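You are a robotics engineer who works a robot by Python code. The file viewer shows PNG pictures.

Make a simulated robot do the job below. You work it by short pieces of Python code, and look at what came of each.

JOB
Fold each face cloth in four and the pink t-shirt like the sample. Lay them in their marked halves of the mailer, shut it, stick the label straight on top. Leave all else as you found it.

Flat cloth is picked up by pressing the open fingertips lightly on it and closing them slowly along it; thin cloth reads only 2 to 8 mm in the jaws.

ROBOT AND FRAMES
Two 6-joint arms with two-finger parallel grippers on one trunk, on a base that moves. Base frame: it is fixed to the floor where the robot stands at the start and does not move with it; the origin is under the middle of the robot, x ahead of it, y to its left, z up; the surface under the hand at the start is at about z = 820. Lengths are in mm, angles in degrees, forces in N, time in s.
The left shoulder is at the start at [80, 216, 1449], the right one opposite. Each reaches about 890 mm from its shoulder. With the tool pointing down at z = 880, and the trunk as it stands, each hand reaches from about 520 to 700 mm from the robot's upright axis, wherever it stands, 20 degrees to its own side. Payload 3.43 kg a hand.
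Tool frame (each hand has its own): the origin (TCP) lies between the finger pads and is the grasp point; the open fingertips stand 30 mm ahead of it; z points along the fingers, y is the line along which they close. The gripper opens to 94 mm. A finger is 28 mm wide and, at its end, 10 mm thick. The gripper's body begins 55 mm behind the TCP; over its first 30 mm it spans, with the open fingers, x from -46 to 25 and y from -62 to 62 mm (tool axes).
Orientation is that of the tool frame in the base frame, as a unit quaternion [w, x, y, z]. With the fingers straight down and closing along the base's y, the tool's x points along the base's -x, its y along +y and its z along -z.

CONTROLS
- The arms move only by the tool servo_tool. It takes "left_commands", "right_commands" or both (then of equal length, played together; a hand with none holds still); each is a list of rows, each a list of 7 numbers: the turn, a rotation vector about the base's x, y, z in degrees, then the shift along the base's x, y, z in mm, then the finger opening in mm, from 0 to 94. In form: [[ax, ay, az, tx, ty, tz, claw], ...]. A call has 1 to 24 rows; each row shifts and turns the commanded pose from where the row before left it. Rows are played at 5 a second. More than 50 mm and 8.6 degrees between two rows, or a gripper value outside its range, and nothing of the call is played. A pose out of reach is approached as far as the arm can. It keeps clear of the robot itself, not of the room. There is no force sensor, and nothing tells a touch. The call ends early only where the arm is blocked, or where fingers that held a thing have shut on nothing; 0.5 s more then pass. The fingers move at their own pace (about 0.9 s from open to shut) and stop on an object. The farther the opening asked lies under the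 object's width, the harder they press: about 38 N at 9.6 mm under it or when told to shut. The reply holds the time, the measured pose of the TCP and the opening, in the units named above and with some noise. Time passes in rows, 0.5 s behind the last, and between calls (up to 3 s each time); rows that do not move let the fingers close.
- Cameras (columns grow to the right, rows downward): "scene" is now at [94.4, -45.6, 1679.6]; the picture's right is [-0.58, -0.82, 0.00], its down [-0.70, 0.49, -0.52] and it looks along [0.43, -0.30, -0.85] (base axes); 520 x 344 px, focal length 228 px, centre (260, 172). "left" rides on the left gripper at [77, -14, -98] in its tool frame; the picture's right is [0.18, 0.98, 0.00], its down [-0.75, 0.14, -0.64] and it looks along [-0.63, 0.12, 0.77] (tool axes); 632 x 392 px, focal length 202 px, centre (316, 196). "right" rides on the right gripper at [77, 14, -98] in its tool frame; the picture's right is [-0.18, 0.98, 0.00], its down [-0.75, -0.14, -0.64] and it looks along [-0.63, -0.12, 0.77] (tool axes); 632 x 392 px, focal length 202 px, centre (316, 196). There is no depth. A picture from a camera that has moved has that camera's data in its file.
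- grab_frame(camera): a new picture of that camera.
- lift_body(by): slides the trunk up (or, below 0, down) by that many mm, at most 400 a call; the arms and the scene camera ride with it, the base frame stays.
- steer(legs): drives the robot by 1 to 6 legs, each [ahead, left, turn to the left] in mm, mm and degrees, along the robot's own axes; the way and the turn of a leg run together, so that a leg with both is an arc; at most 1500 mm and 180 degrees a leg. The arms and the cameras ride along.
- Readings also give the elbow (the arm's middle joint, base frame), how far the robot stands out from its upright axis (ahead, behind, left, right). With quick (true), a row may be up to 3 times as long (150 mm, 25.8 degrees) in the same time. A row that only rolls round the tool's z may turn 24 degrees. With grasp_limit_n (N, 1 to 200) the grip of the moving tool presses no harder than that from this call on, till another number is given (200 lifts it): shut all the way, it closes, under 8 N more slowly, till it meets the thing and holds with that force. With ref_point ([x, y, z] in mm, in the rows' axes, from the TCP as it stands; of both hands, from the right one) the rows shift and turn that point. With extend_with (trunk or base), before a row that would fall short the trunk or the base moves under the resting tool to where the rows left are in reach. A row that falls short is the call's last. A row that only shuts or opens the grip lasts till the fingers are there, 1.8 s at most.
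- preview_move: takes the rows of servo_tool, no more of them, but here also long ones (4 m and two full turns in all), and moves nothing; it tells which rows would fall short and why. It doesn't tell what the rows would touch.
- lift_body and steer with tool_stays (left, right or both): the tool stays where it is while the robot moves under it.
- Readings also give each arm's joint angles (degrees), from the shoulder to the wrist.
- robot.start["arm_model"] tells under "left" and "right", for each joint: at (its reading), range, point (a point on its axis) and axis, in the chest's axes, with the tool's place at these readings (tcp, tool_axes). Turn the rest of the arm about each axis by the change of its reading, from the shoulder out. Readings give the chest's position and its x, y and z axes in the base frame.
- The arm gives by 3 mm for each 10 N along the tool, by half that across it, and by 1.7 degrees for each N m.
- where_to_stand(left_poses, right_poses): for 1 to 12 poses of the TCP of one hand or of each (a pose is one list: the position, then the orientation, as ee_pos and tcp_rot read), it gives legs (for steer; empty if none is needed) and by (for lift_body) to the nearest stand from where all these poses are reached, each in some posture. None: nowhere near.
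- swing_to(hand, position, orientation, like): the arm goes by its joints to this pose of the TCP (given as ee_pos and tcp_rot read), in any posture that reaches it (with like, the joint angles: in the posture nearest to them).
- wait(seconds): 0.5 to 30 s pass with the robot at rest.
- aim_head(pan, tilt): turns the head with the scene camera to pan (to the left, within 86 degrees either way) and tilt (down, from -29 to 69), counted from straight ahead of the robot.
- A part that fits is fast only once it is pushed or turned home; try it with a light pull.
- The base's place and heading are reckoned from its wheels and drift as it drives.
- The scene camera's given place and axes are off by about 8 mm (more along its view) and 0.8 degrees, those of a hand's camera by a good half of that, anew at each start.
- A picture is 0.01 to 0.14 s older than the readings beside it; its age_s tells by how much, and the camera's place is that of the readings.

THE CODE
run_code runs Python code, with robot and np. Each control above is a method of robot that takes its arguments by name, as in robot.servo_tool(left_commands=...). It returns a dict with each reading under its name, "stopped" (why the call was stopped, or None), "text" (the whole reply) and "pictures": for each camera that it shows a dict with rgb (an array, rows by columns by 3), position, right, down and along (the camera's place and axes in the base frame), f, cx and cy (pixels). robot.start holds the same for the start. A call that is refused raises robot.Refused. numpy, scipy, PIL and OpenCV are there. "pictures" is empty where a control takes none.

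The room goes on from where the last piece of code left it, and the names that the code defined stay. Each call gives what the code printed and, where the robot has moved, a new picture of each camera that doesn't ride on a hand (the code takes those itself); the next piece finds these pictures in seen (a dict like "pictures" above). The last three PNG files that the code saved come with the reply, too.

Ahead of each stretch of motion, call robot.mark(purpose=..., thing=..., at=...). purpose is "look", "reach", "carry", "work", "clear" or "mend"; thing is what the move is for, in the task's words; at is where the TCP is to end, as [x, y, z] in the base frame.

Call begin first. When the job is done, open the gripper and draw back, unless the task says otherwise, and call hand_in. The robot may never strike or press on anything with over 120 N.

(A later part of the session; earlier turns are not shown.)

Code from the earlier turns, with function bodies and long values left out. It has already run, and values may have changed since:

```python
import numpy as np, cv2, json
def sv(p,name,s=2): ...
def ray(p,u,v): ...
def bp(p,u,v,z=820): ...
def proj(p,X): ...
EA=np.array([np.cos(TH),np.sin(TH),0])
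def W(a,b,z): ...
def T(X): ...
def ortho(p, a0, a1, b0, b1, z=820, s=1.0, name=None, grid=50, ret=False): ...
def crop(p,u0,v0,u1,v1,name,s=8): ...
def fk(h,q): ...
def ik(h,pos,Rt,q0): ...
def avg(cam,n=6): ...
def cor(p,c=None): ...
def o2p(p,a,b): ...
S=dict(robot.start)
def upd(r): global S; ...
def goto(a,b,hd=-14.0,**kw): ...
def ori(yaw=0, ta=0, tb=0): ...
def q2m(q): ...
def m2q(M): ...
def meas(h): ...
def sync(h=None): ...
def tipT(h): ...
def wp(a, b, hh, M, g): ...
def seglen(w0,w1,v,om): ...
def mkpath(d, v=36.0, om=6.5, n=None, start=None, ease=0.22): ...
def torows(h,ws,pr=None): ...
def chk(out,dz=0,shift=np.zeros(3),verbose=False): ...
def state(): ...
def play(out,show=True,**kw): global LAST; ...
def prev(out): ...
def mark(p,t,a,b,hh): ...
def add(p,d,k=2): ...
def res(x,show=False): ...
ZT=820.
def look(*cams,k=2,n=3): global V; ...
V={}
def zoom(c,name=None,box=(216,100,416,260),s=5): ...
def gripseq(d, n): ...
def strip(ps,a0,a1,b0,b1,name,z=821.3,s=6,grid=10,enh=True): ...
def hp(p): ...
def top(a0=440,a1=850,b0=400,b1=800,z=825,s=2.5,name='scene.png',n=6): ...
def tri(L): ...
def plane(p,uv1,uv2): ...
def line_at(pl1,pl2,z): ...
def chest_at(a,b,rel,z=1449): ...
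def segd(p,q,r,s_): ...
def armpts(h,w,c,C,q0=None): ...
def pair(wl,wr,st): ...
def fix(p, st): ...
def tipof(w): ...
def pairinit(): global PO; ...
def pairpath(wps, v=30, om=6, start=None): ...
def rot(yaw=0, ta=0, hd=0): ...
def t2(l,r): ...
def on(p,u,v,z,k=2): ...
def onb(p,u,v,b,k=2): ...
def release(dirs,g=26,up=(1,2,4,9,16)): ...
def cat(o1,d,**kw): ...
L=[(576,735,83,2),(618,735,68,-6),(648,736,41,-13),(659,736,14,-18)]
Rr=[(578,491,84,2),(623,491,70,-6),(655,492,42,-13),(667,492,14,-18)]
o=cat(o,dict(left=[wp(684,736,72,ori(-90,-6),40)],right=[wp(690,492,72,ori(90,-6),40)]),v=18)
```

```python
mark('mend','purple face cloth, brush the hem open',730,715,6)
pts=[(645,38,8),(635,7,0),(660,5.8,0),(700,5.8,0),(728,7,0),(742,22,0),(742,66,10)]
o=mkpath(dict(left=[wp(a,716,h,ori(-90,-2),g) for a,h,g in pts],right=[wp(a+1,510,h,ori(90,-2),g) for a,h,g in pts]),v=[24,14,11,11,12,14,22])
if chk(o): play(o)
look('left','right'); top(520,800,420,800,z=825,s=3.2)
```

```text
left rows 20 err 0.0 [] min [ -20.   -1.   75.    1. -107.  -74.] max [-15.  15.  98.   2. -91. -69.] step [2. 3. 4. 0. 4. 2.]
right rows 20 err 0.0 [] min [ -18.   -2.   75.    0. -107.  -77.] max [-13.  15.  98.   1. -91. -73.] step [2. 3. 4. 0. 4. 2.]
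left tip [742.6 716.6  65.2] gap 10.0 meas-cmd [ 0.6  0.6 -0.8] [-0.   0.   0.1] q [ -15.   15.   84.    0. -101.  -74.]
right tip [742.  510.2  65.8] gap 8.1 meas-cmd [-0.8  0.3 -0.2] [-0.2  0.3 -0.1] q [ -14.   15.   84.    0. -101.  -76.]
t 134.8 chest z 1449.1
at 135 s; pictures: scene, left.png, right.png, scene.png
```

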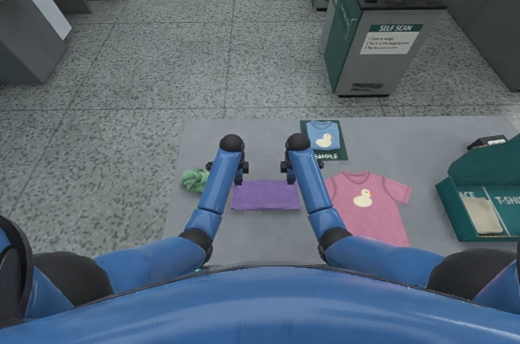

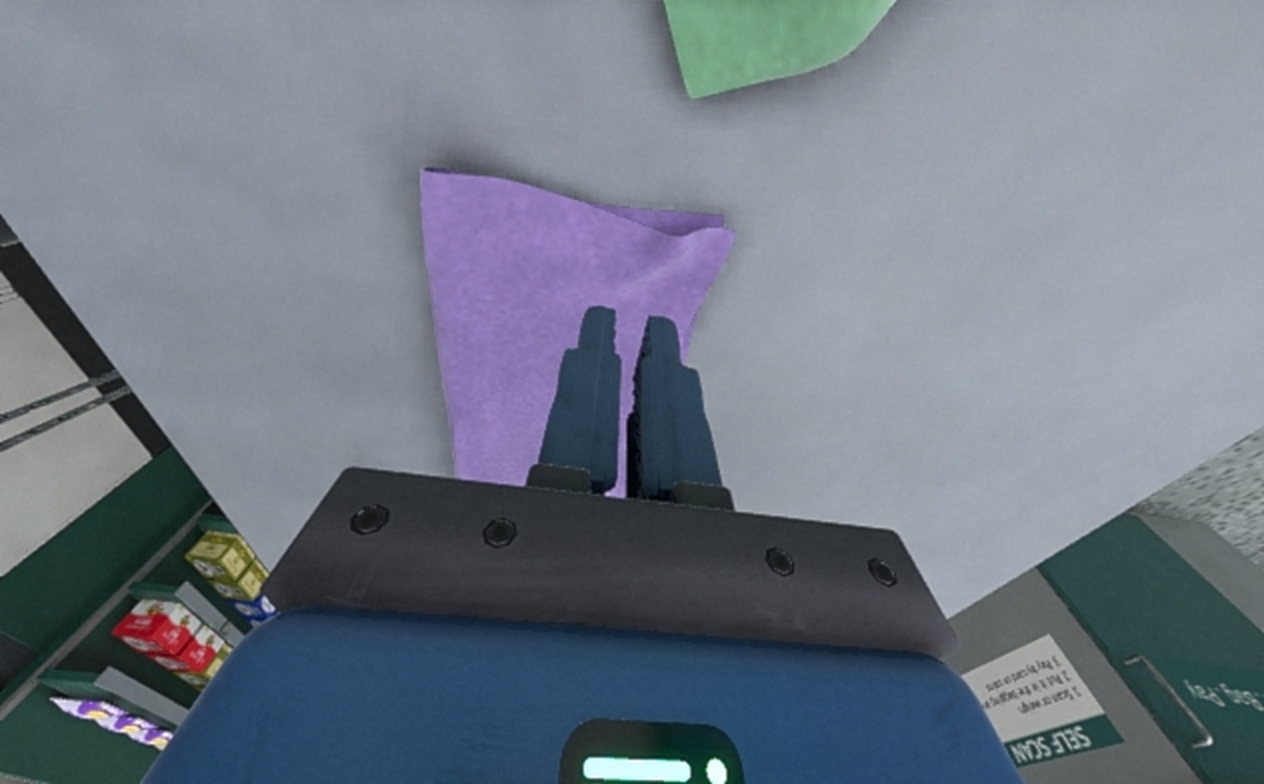

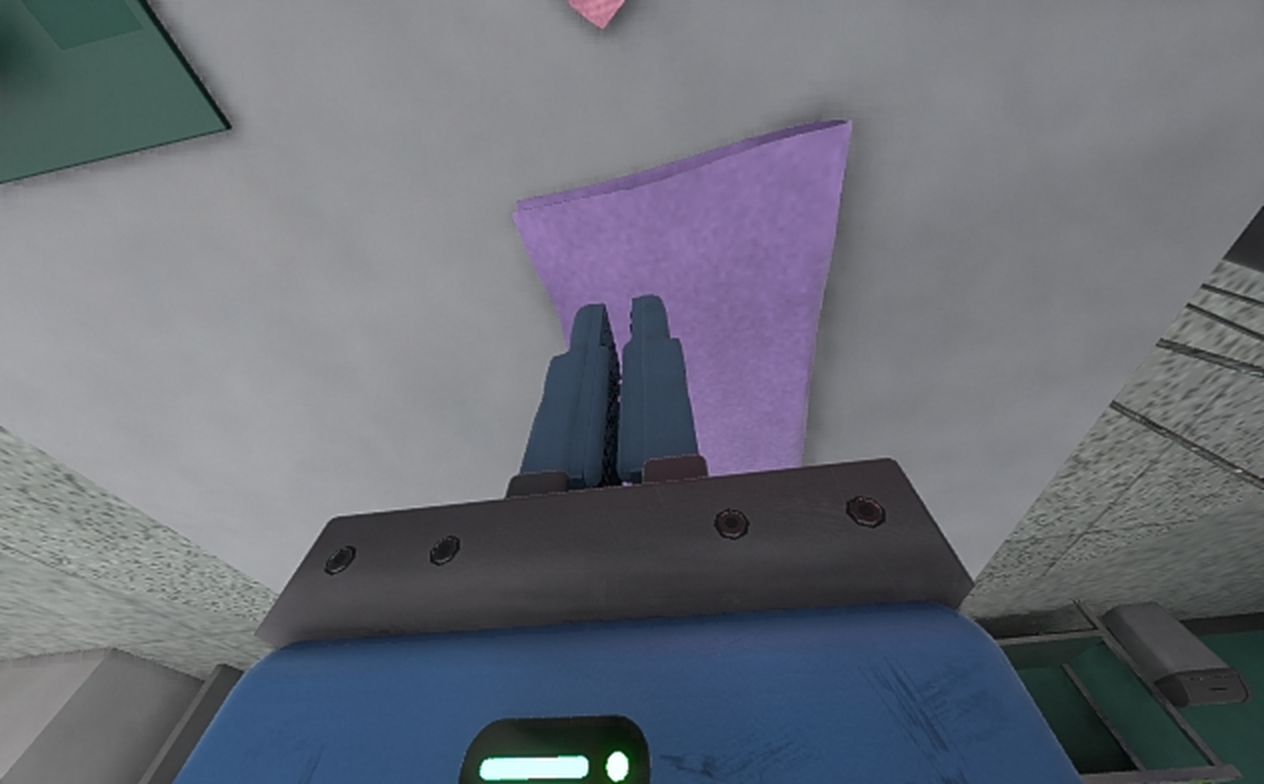

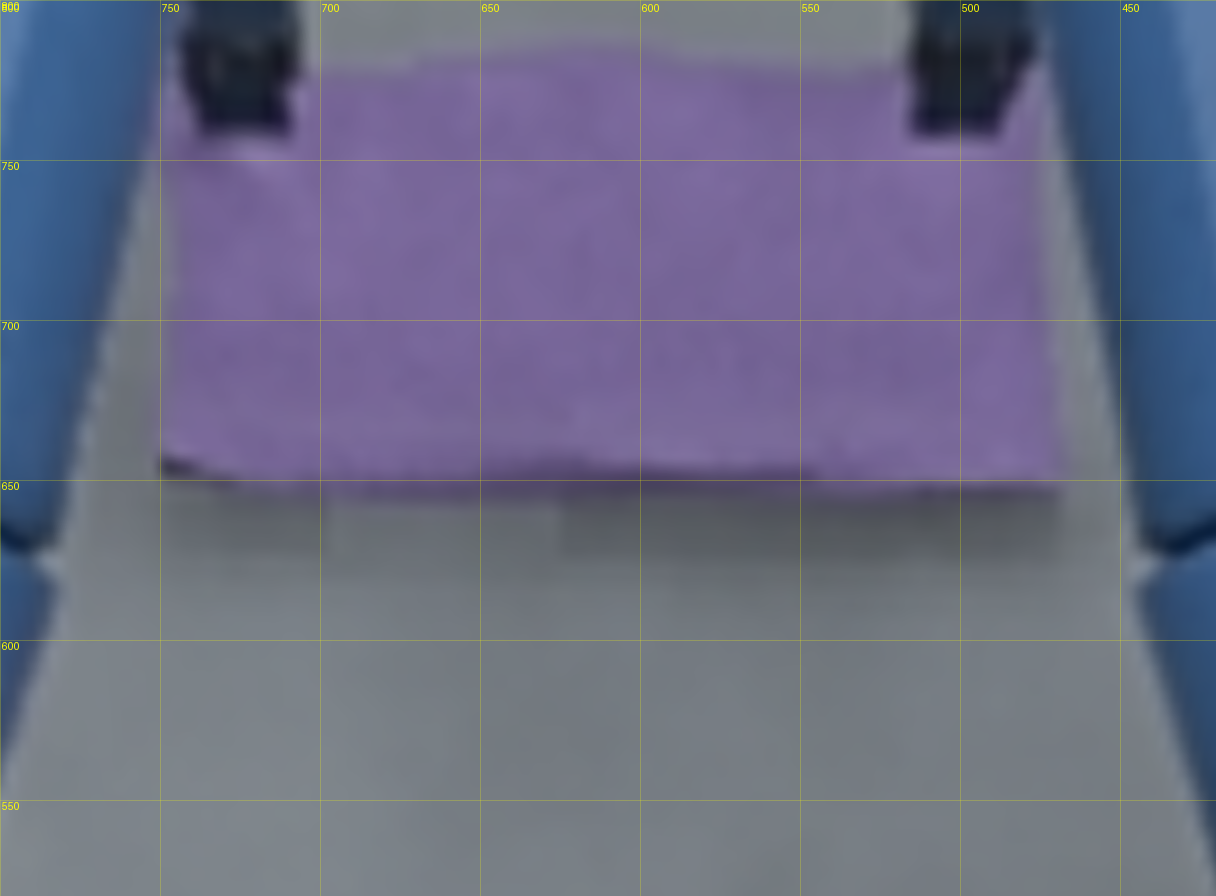

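```python
for st in [(250,400,35),(250,350,35),(250,320,40),(250,300,45),(245,270,45)]:
    pair(wp(662,611,0,ori(0,1.5),60),wp(770,611,0,ori(180,-1.5),60),st)
pair(wp(504,606,0,ori(0,1.5),60),wp(612,606,0,ori(180,-1.5),60),(197.6,368,29.8))
```

```text
(250, 400, 35) err 0.0 0.0 [-36.  19.  67.  -0. -84.   1.] [ -10.   22.   62.    1.  -85. -135.] d fore-fore 88.0 fore-hand 88.0
(250, 350, 35) err 0.0 0.0 [-30.  19.  66.   0. -84.  -5.] [ -14.   30.   49.    1.  -80. -131.] d fore-fore 95.0 fore-hand 95.0
(250, 320, 40) err 0.0 0.0 [-31.  24.  59.   0. -81.  -9.] [ -11.   31.   47.    1.  -79. -129.] d fore-fore 97.0 fore-hand 97.0
(250, 300, 45) err 0.0 0.0 [-34.  29.  51.   0. -78. -12.] [  -7.   30.   49.    1.  -80. -128.] d fore-fore 98.0 fore-hand 98.0
(245, 270, 45) err 0.0 0.0 [-30.  32.  46.   0. -76. -15.] [  -9.   38.   35.    1.  -73. -127.] d fore-fore 101.0 fore-hand 101.0
(197.6, 368, 29.8) err 0.0 0.0 [-28.  -3.  94.   0. -90.  -2.] [ -28.   17.   69.    1.  -87. -122.] d fore-fore 102.0 fore-hand 102.0
at 135 s; pictures: none, as the robot has not moved
```

```python
mark('reach','purple face cloth, middle of the strip',715,611,30)
r=goto(250,320,26); sync(); state()
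look('right'); ortho(cor(V['right']),600,830,430,800,z=823,s=3.5,grid=20,name='o1.png'); top(500,900,400,900,z=823,s=2.4)
```

```text
robot [243.4 314.1   0. ] 24.9
left tip [580.6 705.9  65.4] gap 10.0 meas-cmd [0. 0. 0.] [0. 0. 0.] q [ -15.   15.   84.    1. -101.  -74.]
right tip [710.4 545.5  65.1] gap 10.0 meas-cmd [0. 0. 0.] [0. 0. 0.] q [ -14.   15.   84.    1. -101.  -77.]
t 137.7 chest z 1449.1
at 138 s; pictures: scene, right.png, o1.png, scene.png
```

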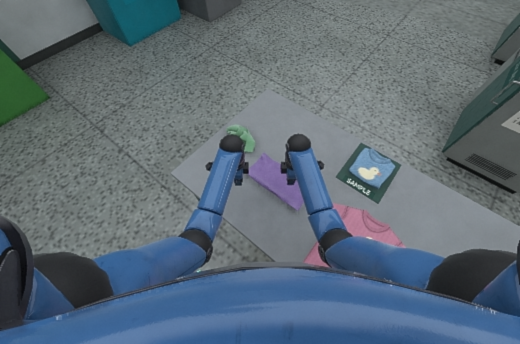

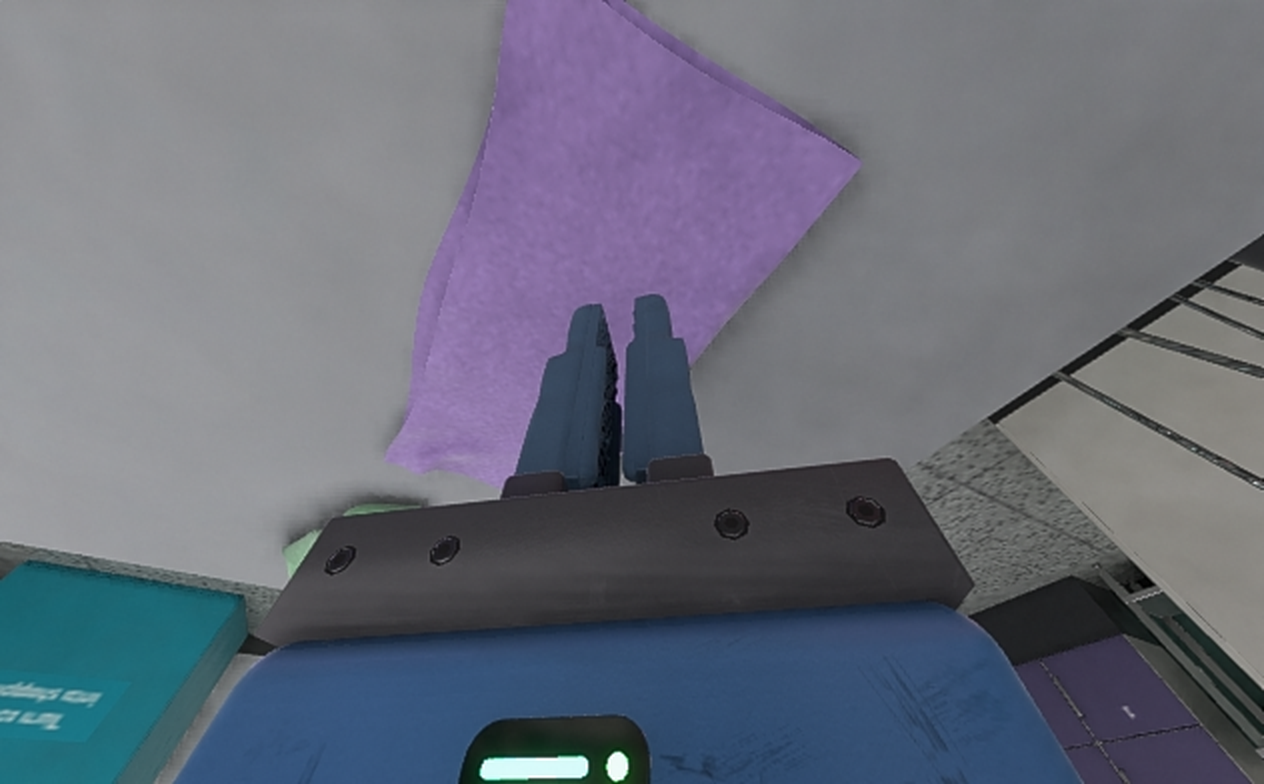

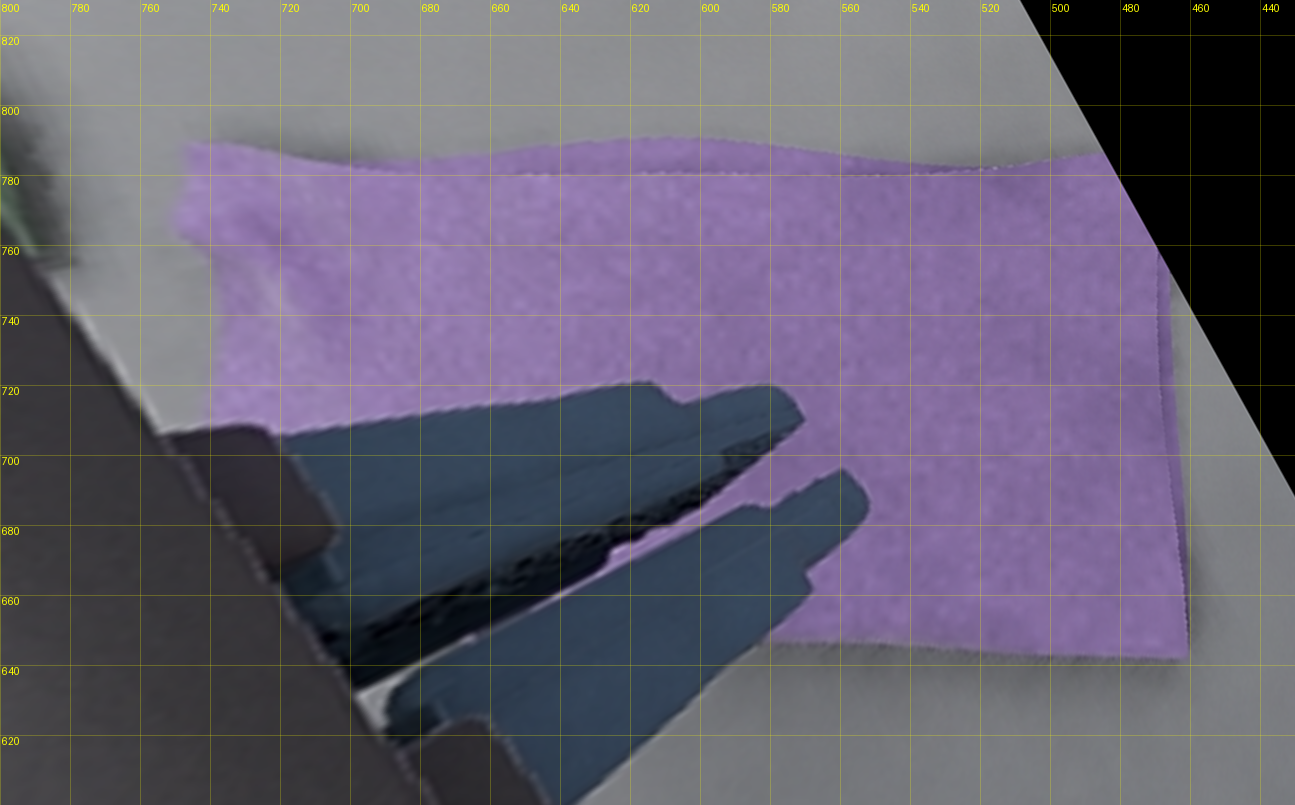

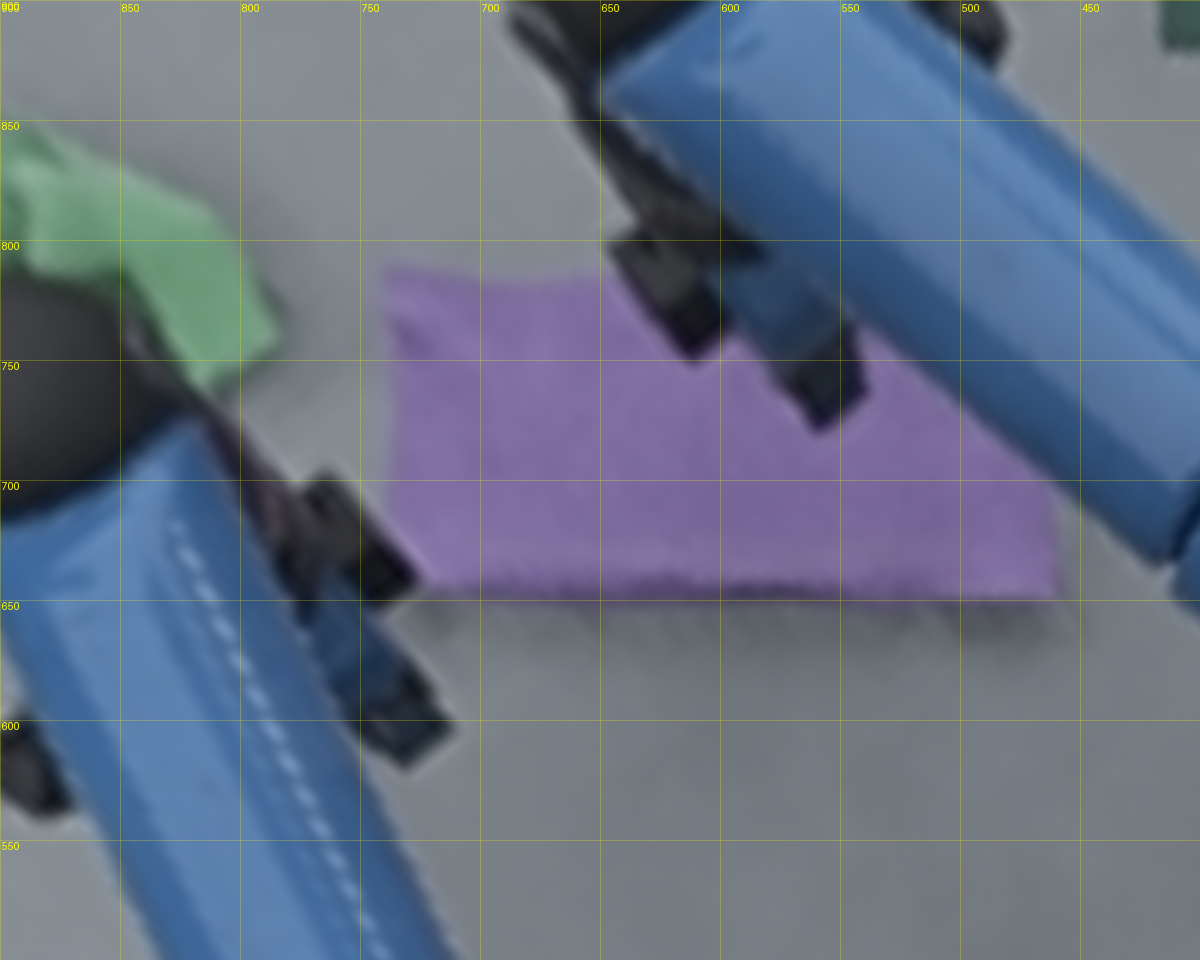

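```python
o=mkpath(dict(left=[wp(640,620,42,ori(-12,2),52),wp(662,602,20,ori(0,2),62),wp(663,602,0,ori(0,2),62)],right=[wp(768,585,42,ori(168,-2),52),wp(771,602,20,ori(180,-2),62),wp(770,602,0,ori(180,-2),62)]),v=[32,16,8],om=7)
prev(o)
if chk(o):
    if play(o):
        mark('work','purple face cloth, pinch the middle',716,590,0)
        play(gripseq(dict(left=((0,-13,0),0),right=((0,-13,0),0)),11)); zoom('left',box=(196,90,436,260),s=5); zoom('right',box=(196,90,436,260),s=5)
```

```text
every row is in reach
left rows 13 err 0.0 [] min [ -31.   15.   60.    0. -100.  -70.] max [-17.  23.  84.   1. -81.  -8.] step [2. 2. 4. 0. 3. 8.]
right rows 13 err 0.0 [] min [ -13.   16.   45.    1. -100. -130.] max [-11.  32.  83.   2. -78. -80.] step [1. 2. 5. 0. 3. 7.]
left tip [662.9 602.8   2.3] gap 59.1 meas-cmd [-0.2  0.7  2.3] [ 0.2 -0.2 -0. ] q [-30.  23.  61.   0. -81.  -8.]
right tip [770.2 603.3   3.3] gap 60.2 meas-cmd [0.1 1.3 3.3] [ 0.  -0.2  0.1] q [ -12.   32.   46.    1.  -79. -130.]
t 140.9 chest z 1449.3
left tip [663.  590.3   2.3] gap 4.9 meas-cmd [-0.1  1.4  2.3] [-0.3 -0.3  0.3] q [-32.  22.  62.   0. -82.  -7.]
right tip [769.4 592.2   3.6] gap 4.3 meas-cmd [-0.6  3.   3.6] [ 0.4  0.  -0.1] q [ -11.   30.   50.    2.  -81. -131.]
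t 143.7 chest z 1449.2
at 144 s; pictures: scene, left.png, right.png
```

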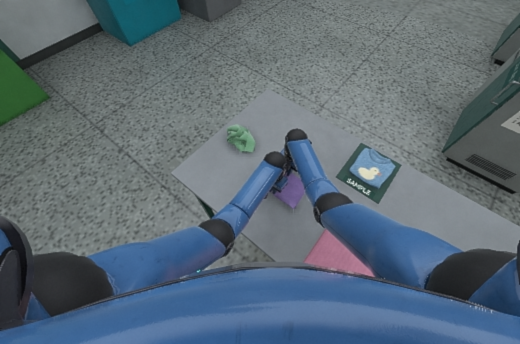

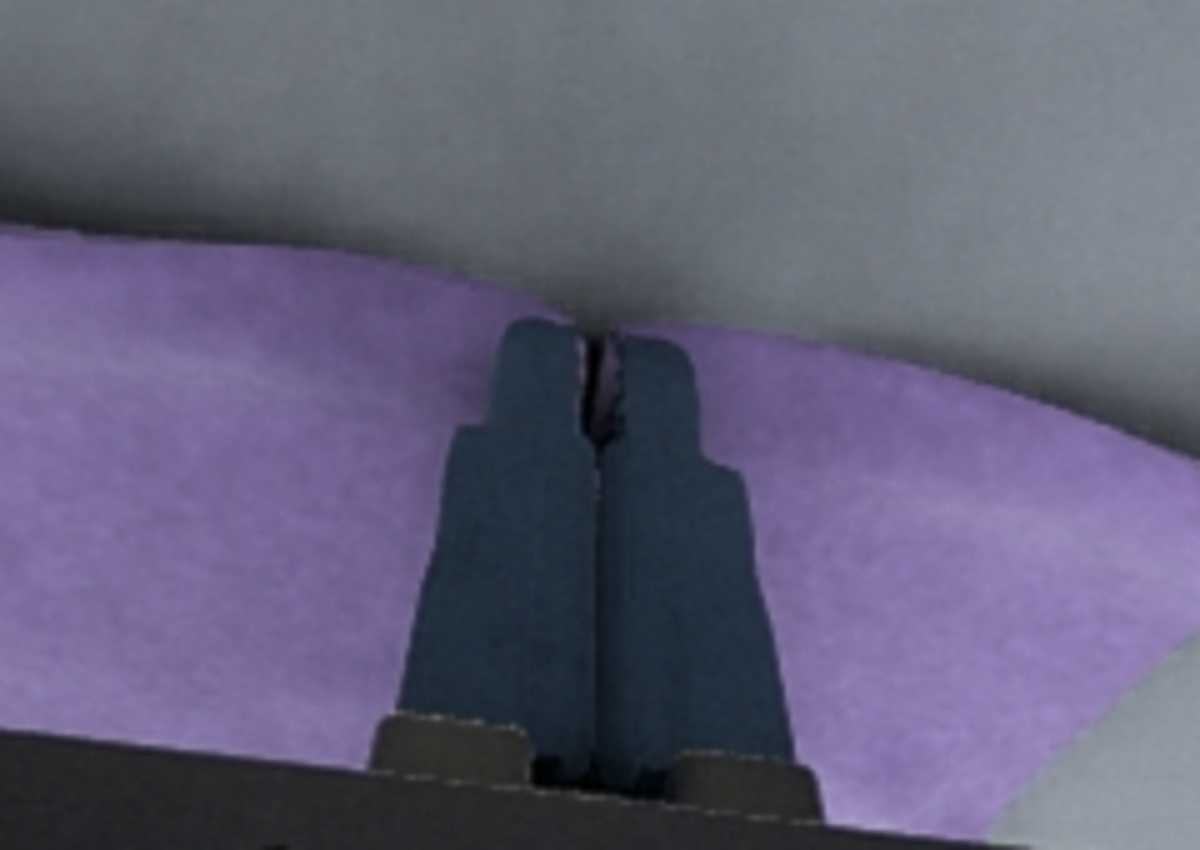

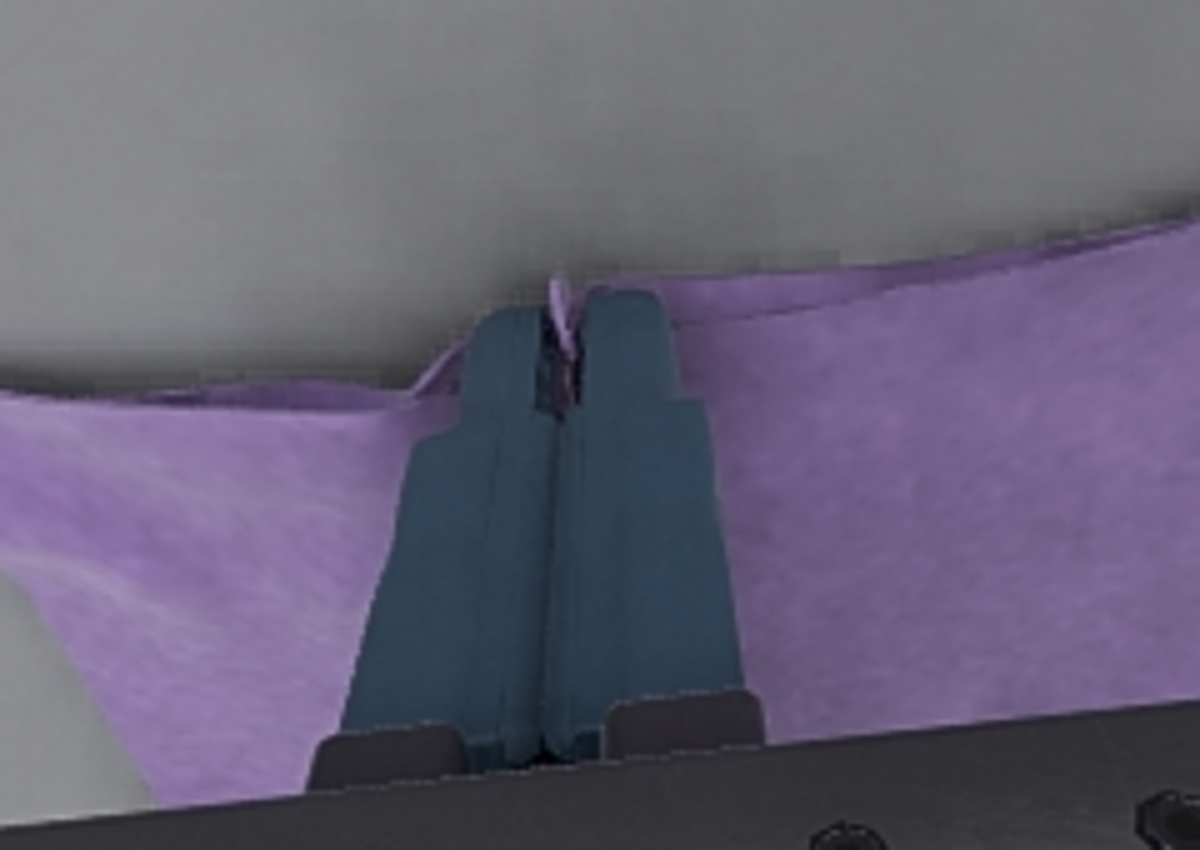

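```python
pairinit(); c=T(PO['c']); print(c)
mark('work','purple face cloth, second fold: lift by the middle',c[0],c[1],70)
o=pairpath([(c[0],c[1],70,rot(0,1,39))],v=18)
if chk(o): play(o)
look('left','right')
```

```text
[716.5 589.  820. ]
left rows 5 err 0.0 [] min [-32.  20.  63.  -0. -94.  -7.] max [-32.  22.  76.   0. -83.  -6.] step [0. 1. 4. 0. 3. 0.]
right rows 5 err 0.0 [] min [ -11.   26.   52.    1.  -94. -131.] max [ -11.   29.   68.    2.  -82. -130.] step [0. 1. 5. 0. 4. 0.]
left tip [662.  589.5  69.6] gap 4.6 meas-cmd [-1.2  0.5  0.4] [-0.  -0.4 -0.1] q [-32.  20.  77.  -0. -94.  -6.]
right tip [768.9 589.9  70.9] gap 4.3 meas-cmd [-1.2  0.8  0.2] [ 0.3 -0.1 -0.2] q [ -11.   26.   69.    2.  -94. -130.]
t 145.2 chest z 1449.1
at 146 s; pictures: scene, left.png, right.png
```

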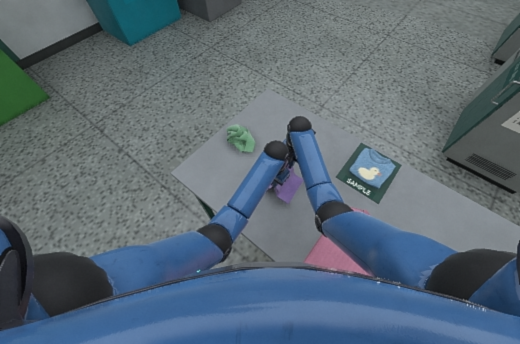

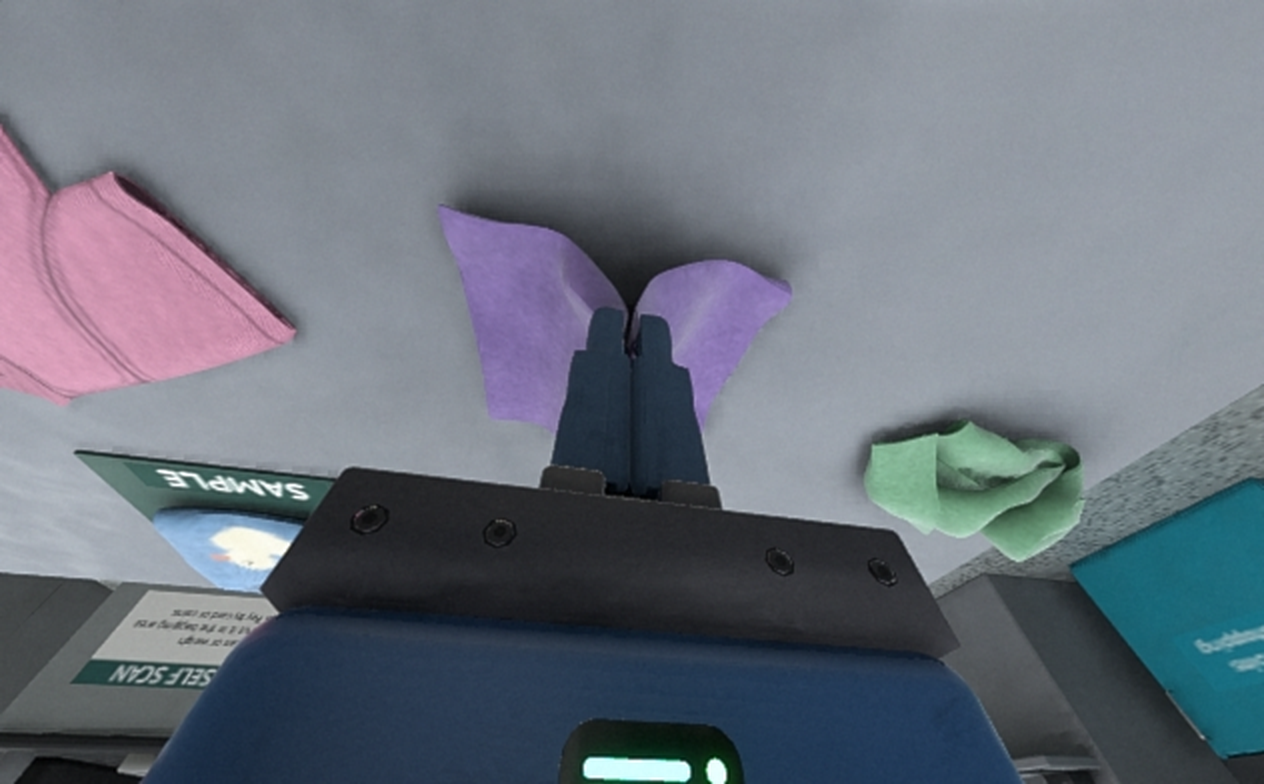

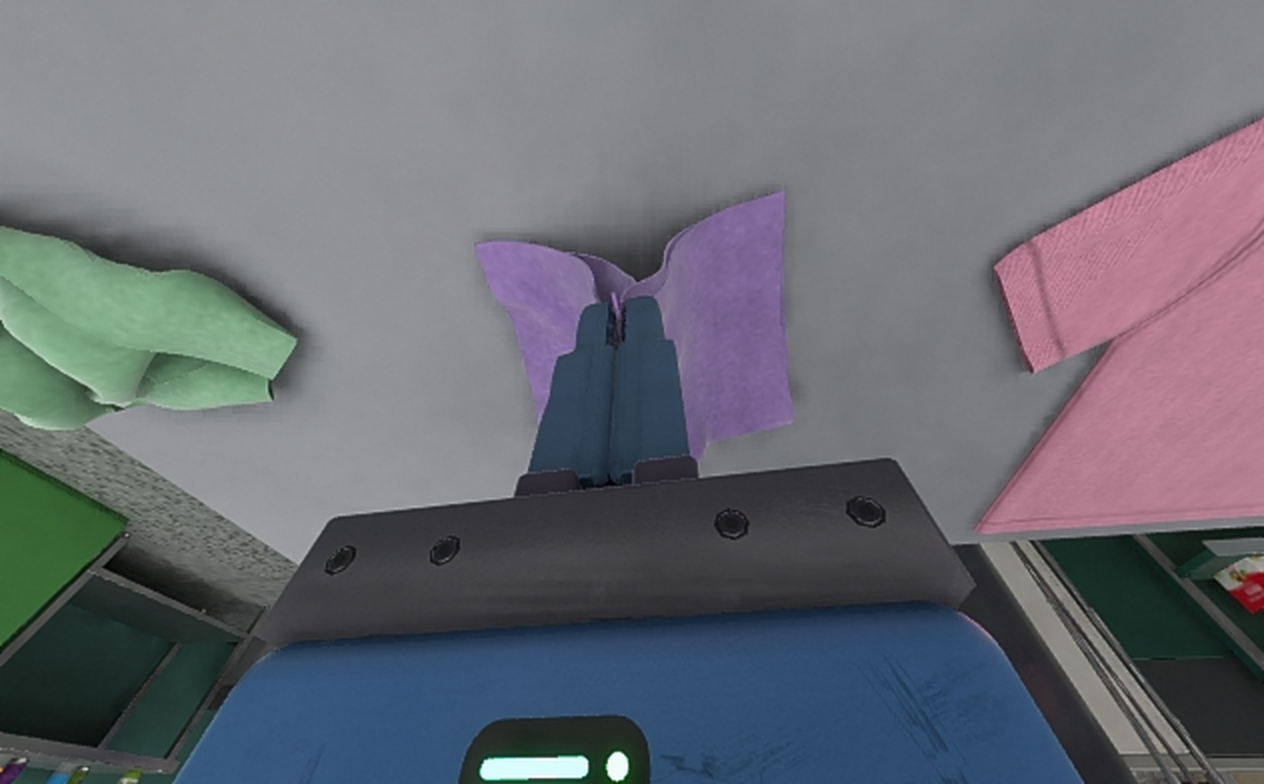

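```python
def rframe():
    x,y,h=S['robot x, y, heading']; t=T([x,y,0]); return t[0],t[1],h+14
ra,rb,rh=rframe(); cx,cy=ra+440*np.cos(np.radians(rh)),rb+440*np.sin(np.radians(rh))
mark('carry','purple face cloth to the mailer',630,-228,235)
o=pairpath([(c[0]-3,c[1],135,rot(0,6,rh)),((c[0]+cx)/2+10,(c[1]+cy)/2,190,rot(-24,16,rh)),(cx,cy,235,rot(rh-90,24,rh))],v=26,om=6)
prev(o)
if chk(o) and play(o):
    r=goto(190,-224,-14.2); sync(); state()
    look('left','right'); top(480,800,-400,-50,z=828,s=3.5)
```

```text
every row is in reach
left rows 14 err 0.0 [] min [ -34.    0.   79.  -11. -109.  -66.] max [-30.  20. 131.  -1. -96.  -6.] step [1. 2. 5. 1. 3. 6.]
right rows 14 err 0.0 [] min [ -31.    1.   72.  -11. -109. -130.] max [-11.  25. 131.   1. -96. -65.] step [3. 3. 6. 2. 3. 7.]
left tip [551.2 633.1 235.3] gap 4.3 meas-cmd [-1.2  1.1  0.3] [ 0.1 -0.1 -0.3] q [ -30.    0.  131.  -10. -109.  -66.]
right tip [618.3 550.  235.7] gap 4.3 meas-cmd [-1.2  1.2  0.6] [ 0.2 -0.1 -0.2] q [ -31.    1.  131.  -11. -109.  -65.]
t 148.8 chest z 1449.1
robot [ 183.5 -228.6    0. ] -14.7
left tip [ 620.3 -171.9  234.7] gap 4.3 meas-cmd [0. 0. 0.] [0. 0. 0.] q [ -30.    0.  131.  -11. -109.  -66.]
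right tip [ 619.8 -279.   234.9] gap 4.3 meas-cmd [0. 0. 0.] [0. 0. 0.] q [ -31.    1.  131.  -11. -109.  -65.]
t 153.0 chest z 1449.1
at 153 s; pictures: scene, left.png, right.png, scene.png
```

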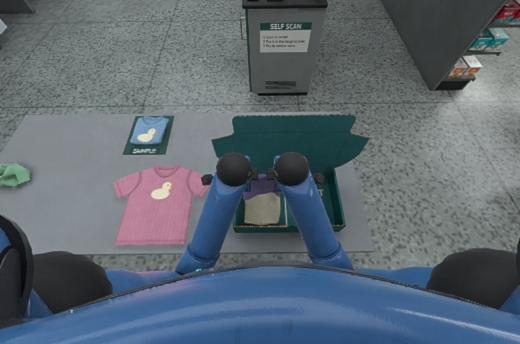

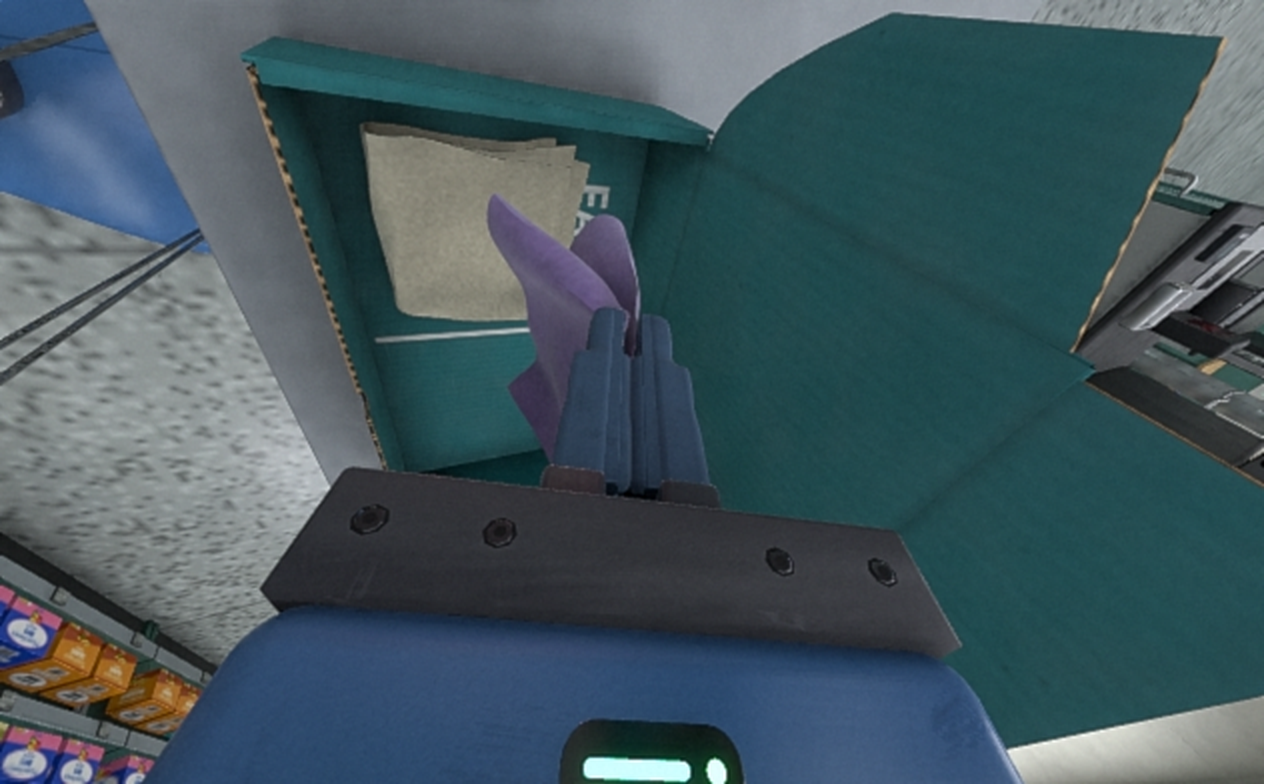

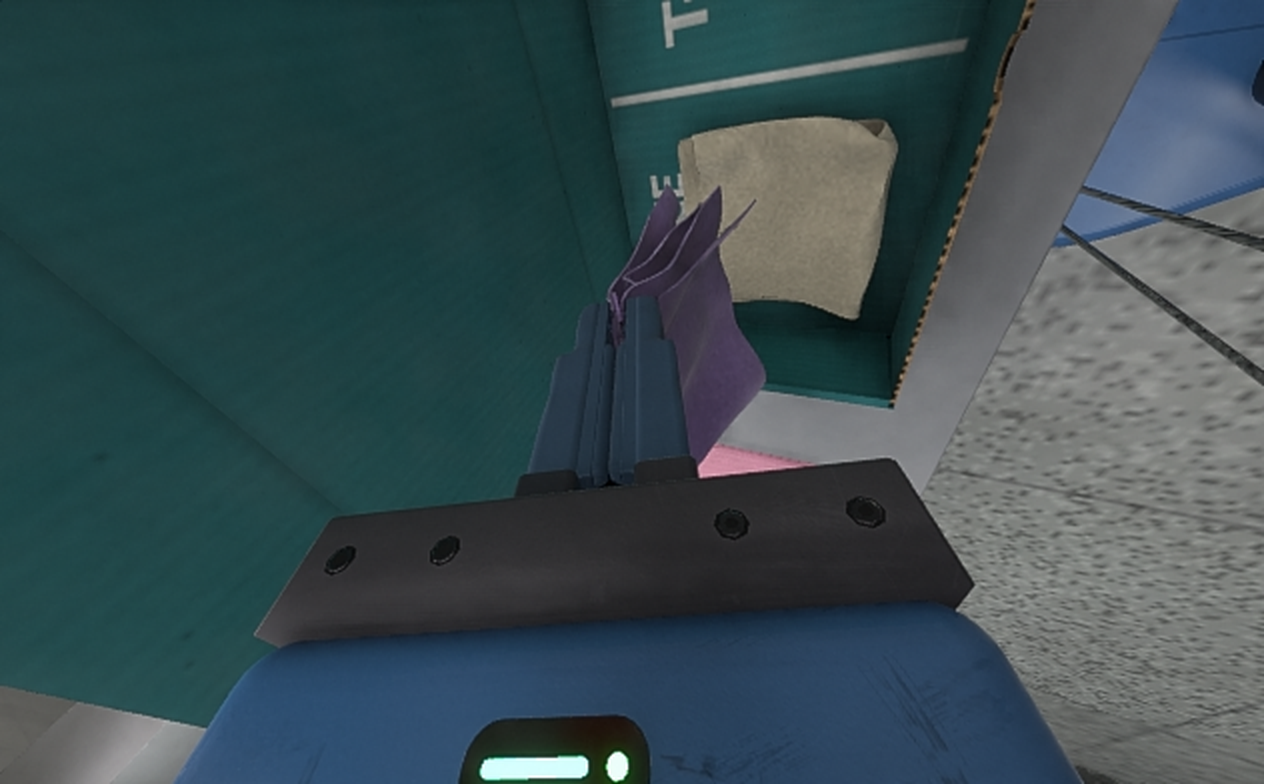

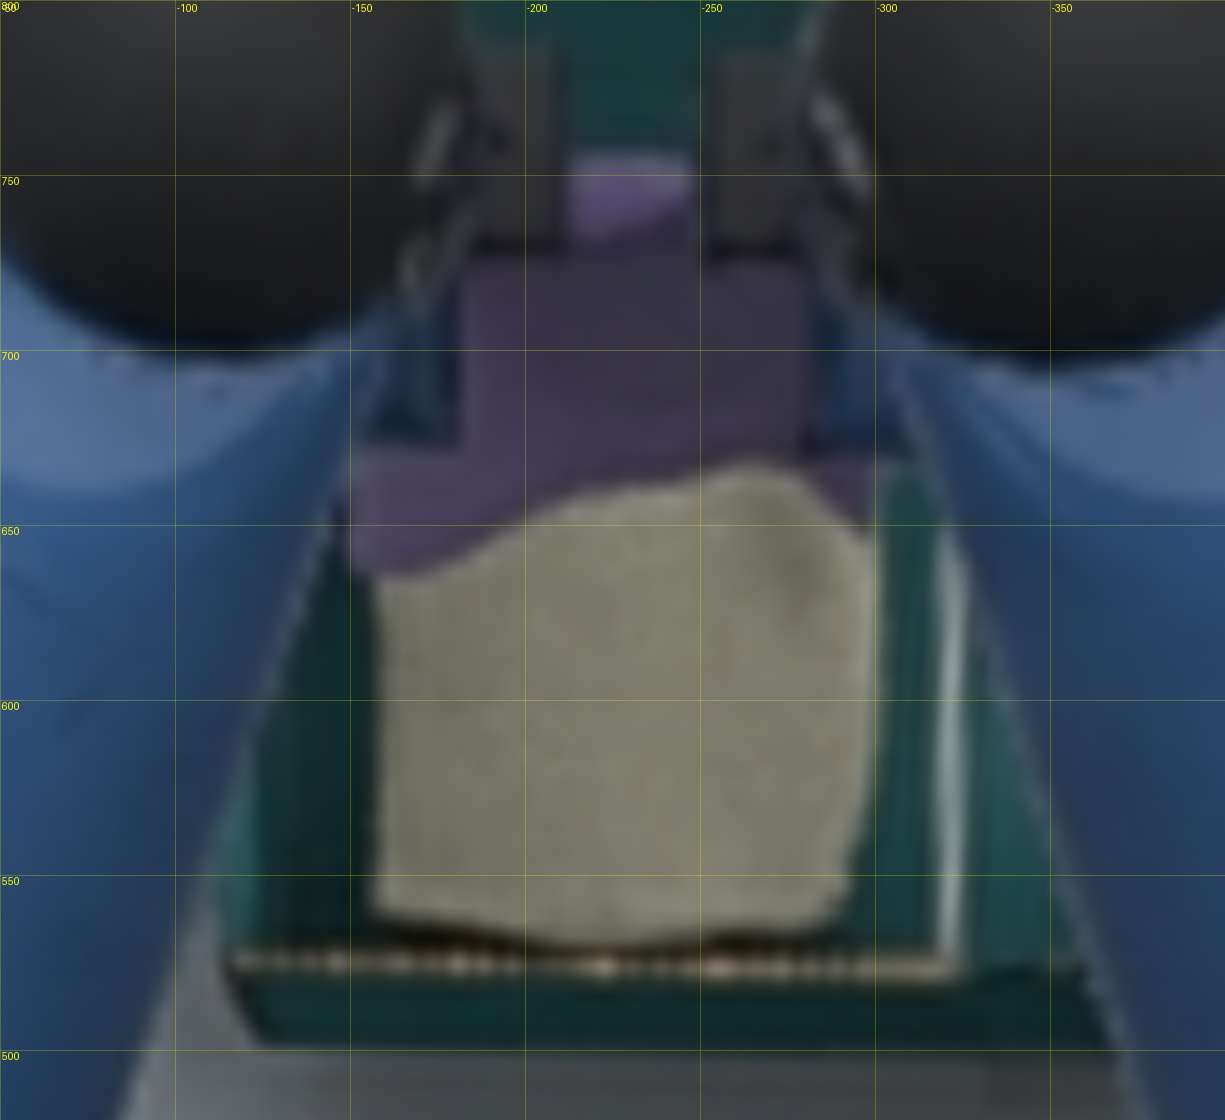

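```python
L_,R_,S_=V['left'],V['right'],V['scene']
print('line near',t2((375,341),(968,45)))
print('FL top outer',t2((243,57),(893,408)))
print('line far',on(R_,612,102,823),'hinge',on(L_,712,136,902),'front top',on(R_,1031,0,903),on(L_,386,468,903))
print('cream NL',t2((362,124),(856,319)),'NR',t2((403,313),(890,125)))
print('near loop corner',t2((494,197),(765,378)),'near right corner',t2((509,386),(756,199)))
print(onb(L_,610,215,-158),onb(R_,668,185,-294),onb(R_,719,186,-294))
print('wing',on(L_,893,14,990),[ (T(cor(L_)['position']+ray(cor(L_),u/2,v/2)*((738-cor(L_)['position']@EA)/(ray(cor(L_),u/2,v/2)@EA)))-[0,0,ZT]).round(1).tolist() for u,v in [(712,136),(760,78),(893,14),(1224,38),(1073,350),(1092,368),(1088,380)]])
```

```text
line near (array([ 508.1, -321. ,  826.9]), [[0.2, -0.0], [0.3, -0.0]])
FL top outer (array([ 502.8, -123.3,  906.7]), [[0.7, 0.1], [0.3, 0.1]])
line far [ 728.3 -322.9  823. ] hinge [ 738.1 -127.2  902. ] front top [ 502.3 -340.6  903. ] [ 501.6 -398.8  903. ]
cream NL (array([ 534.7, -155.8,  843.1]), [[0.3, 0.0], [0.2, 0.0]]) NR (array([ 536.1, -289.2,  836.2]), [[1.4, -0.1], [2.0, -0.1]])
near loop corner (array([ 591.5, -162.2,  935.9]), [[-2.4, -0.3], [-1.7, -0.1]]) near right corner (array([ 596.9, -286.6,  943.1]), [[-0.8, -0.0], [-1.1, 0.1]])
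[ 646.1 -158.   145.9] [ 644.9 -294.   115.6] [ 614.3 -294.   123.2]
wing [751.4 -61.1 990. ] [[738.0, -127.2, 82.2], [738.0, -92.5, 112.7], [738.0, -63.0, 182.1], [738.0, -62.8, 280.3], [738.0, -135.7, 306.9], [738.0, -137.5, 313.7], [738.0, -140.9, 315.4]]
at 153 s; pictures: none, as the robot has not moved
```

```python
pairinit()
mark('carry','purple face cloth into the FACE CLOTHS half',556,-230,30)
y0=0.3
o=pairpath([(683,-230,170,rot(y0,1)),(696,-230,128,rot(y0,0)),(660,-230,117,rot(y0,-1)),(622,-230,94,rot(y0,-4)),(585,-230,62,rot(y0,-7)),(556,-230,30,rot(y0,-10))],v=[28,18,14,14,14,12],om=6)
prev(o)
if chk(o): play(o)
look('left','right'); top(480,800,-400,-50,z=835,s=3.5)
```

```text
every row is in reach
left rows 22 err 0.0 [] min [ -33.  -12.  106.  -10. -107.  -67.] max [-25.   3. 129.  -6. -82. -56.] step [1. 2. 5. 1. 4. 1.]
right rows 22 err 0.0 [] min [ -33.  -12.  106.  -10. -107.  -68.] max [-24.   3. 128.  -6. -82. -58.] step [2. 2. 5. 1. 4. 1.]
left tip [ 555.3 -178.    30.3] gap 4.3 meas-cmd [-0.9 -1.6  0.4] [ 0.2 -0.3 -0.1] q [-34. -12. 107.  -6. -82. -56.]
right tip [ 555.4 -285.2   30.3] gap 4.3 meas-cmd [-0.8 -1.6  0.1] [-0.2 -0.3 -0.1] q [-33. -12. 107.  -6. -82. -57.]
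t 158.0 chest z 1449.1
at 158 s; pictures: scene, left.png, right.png, scene.png
```

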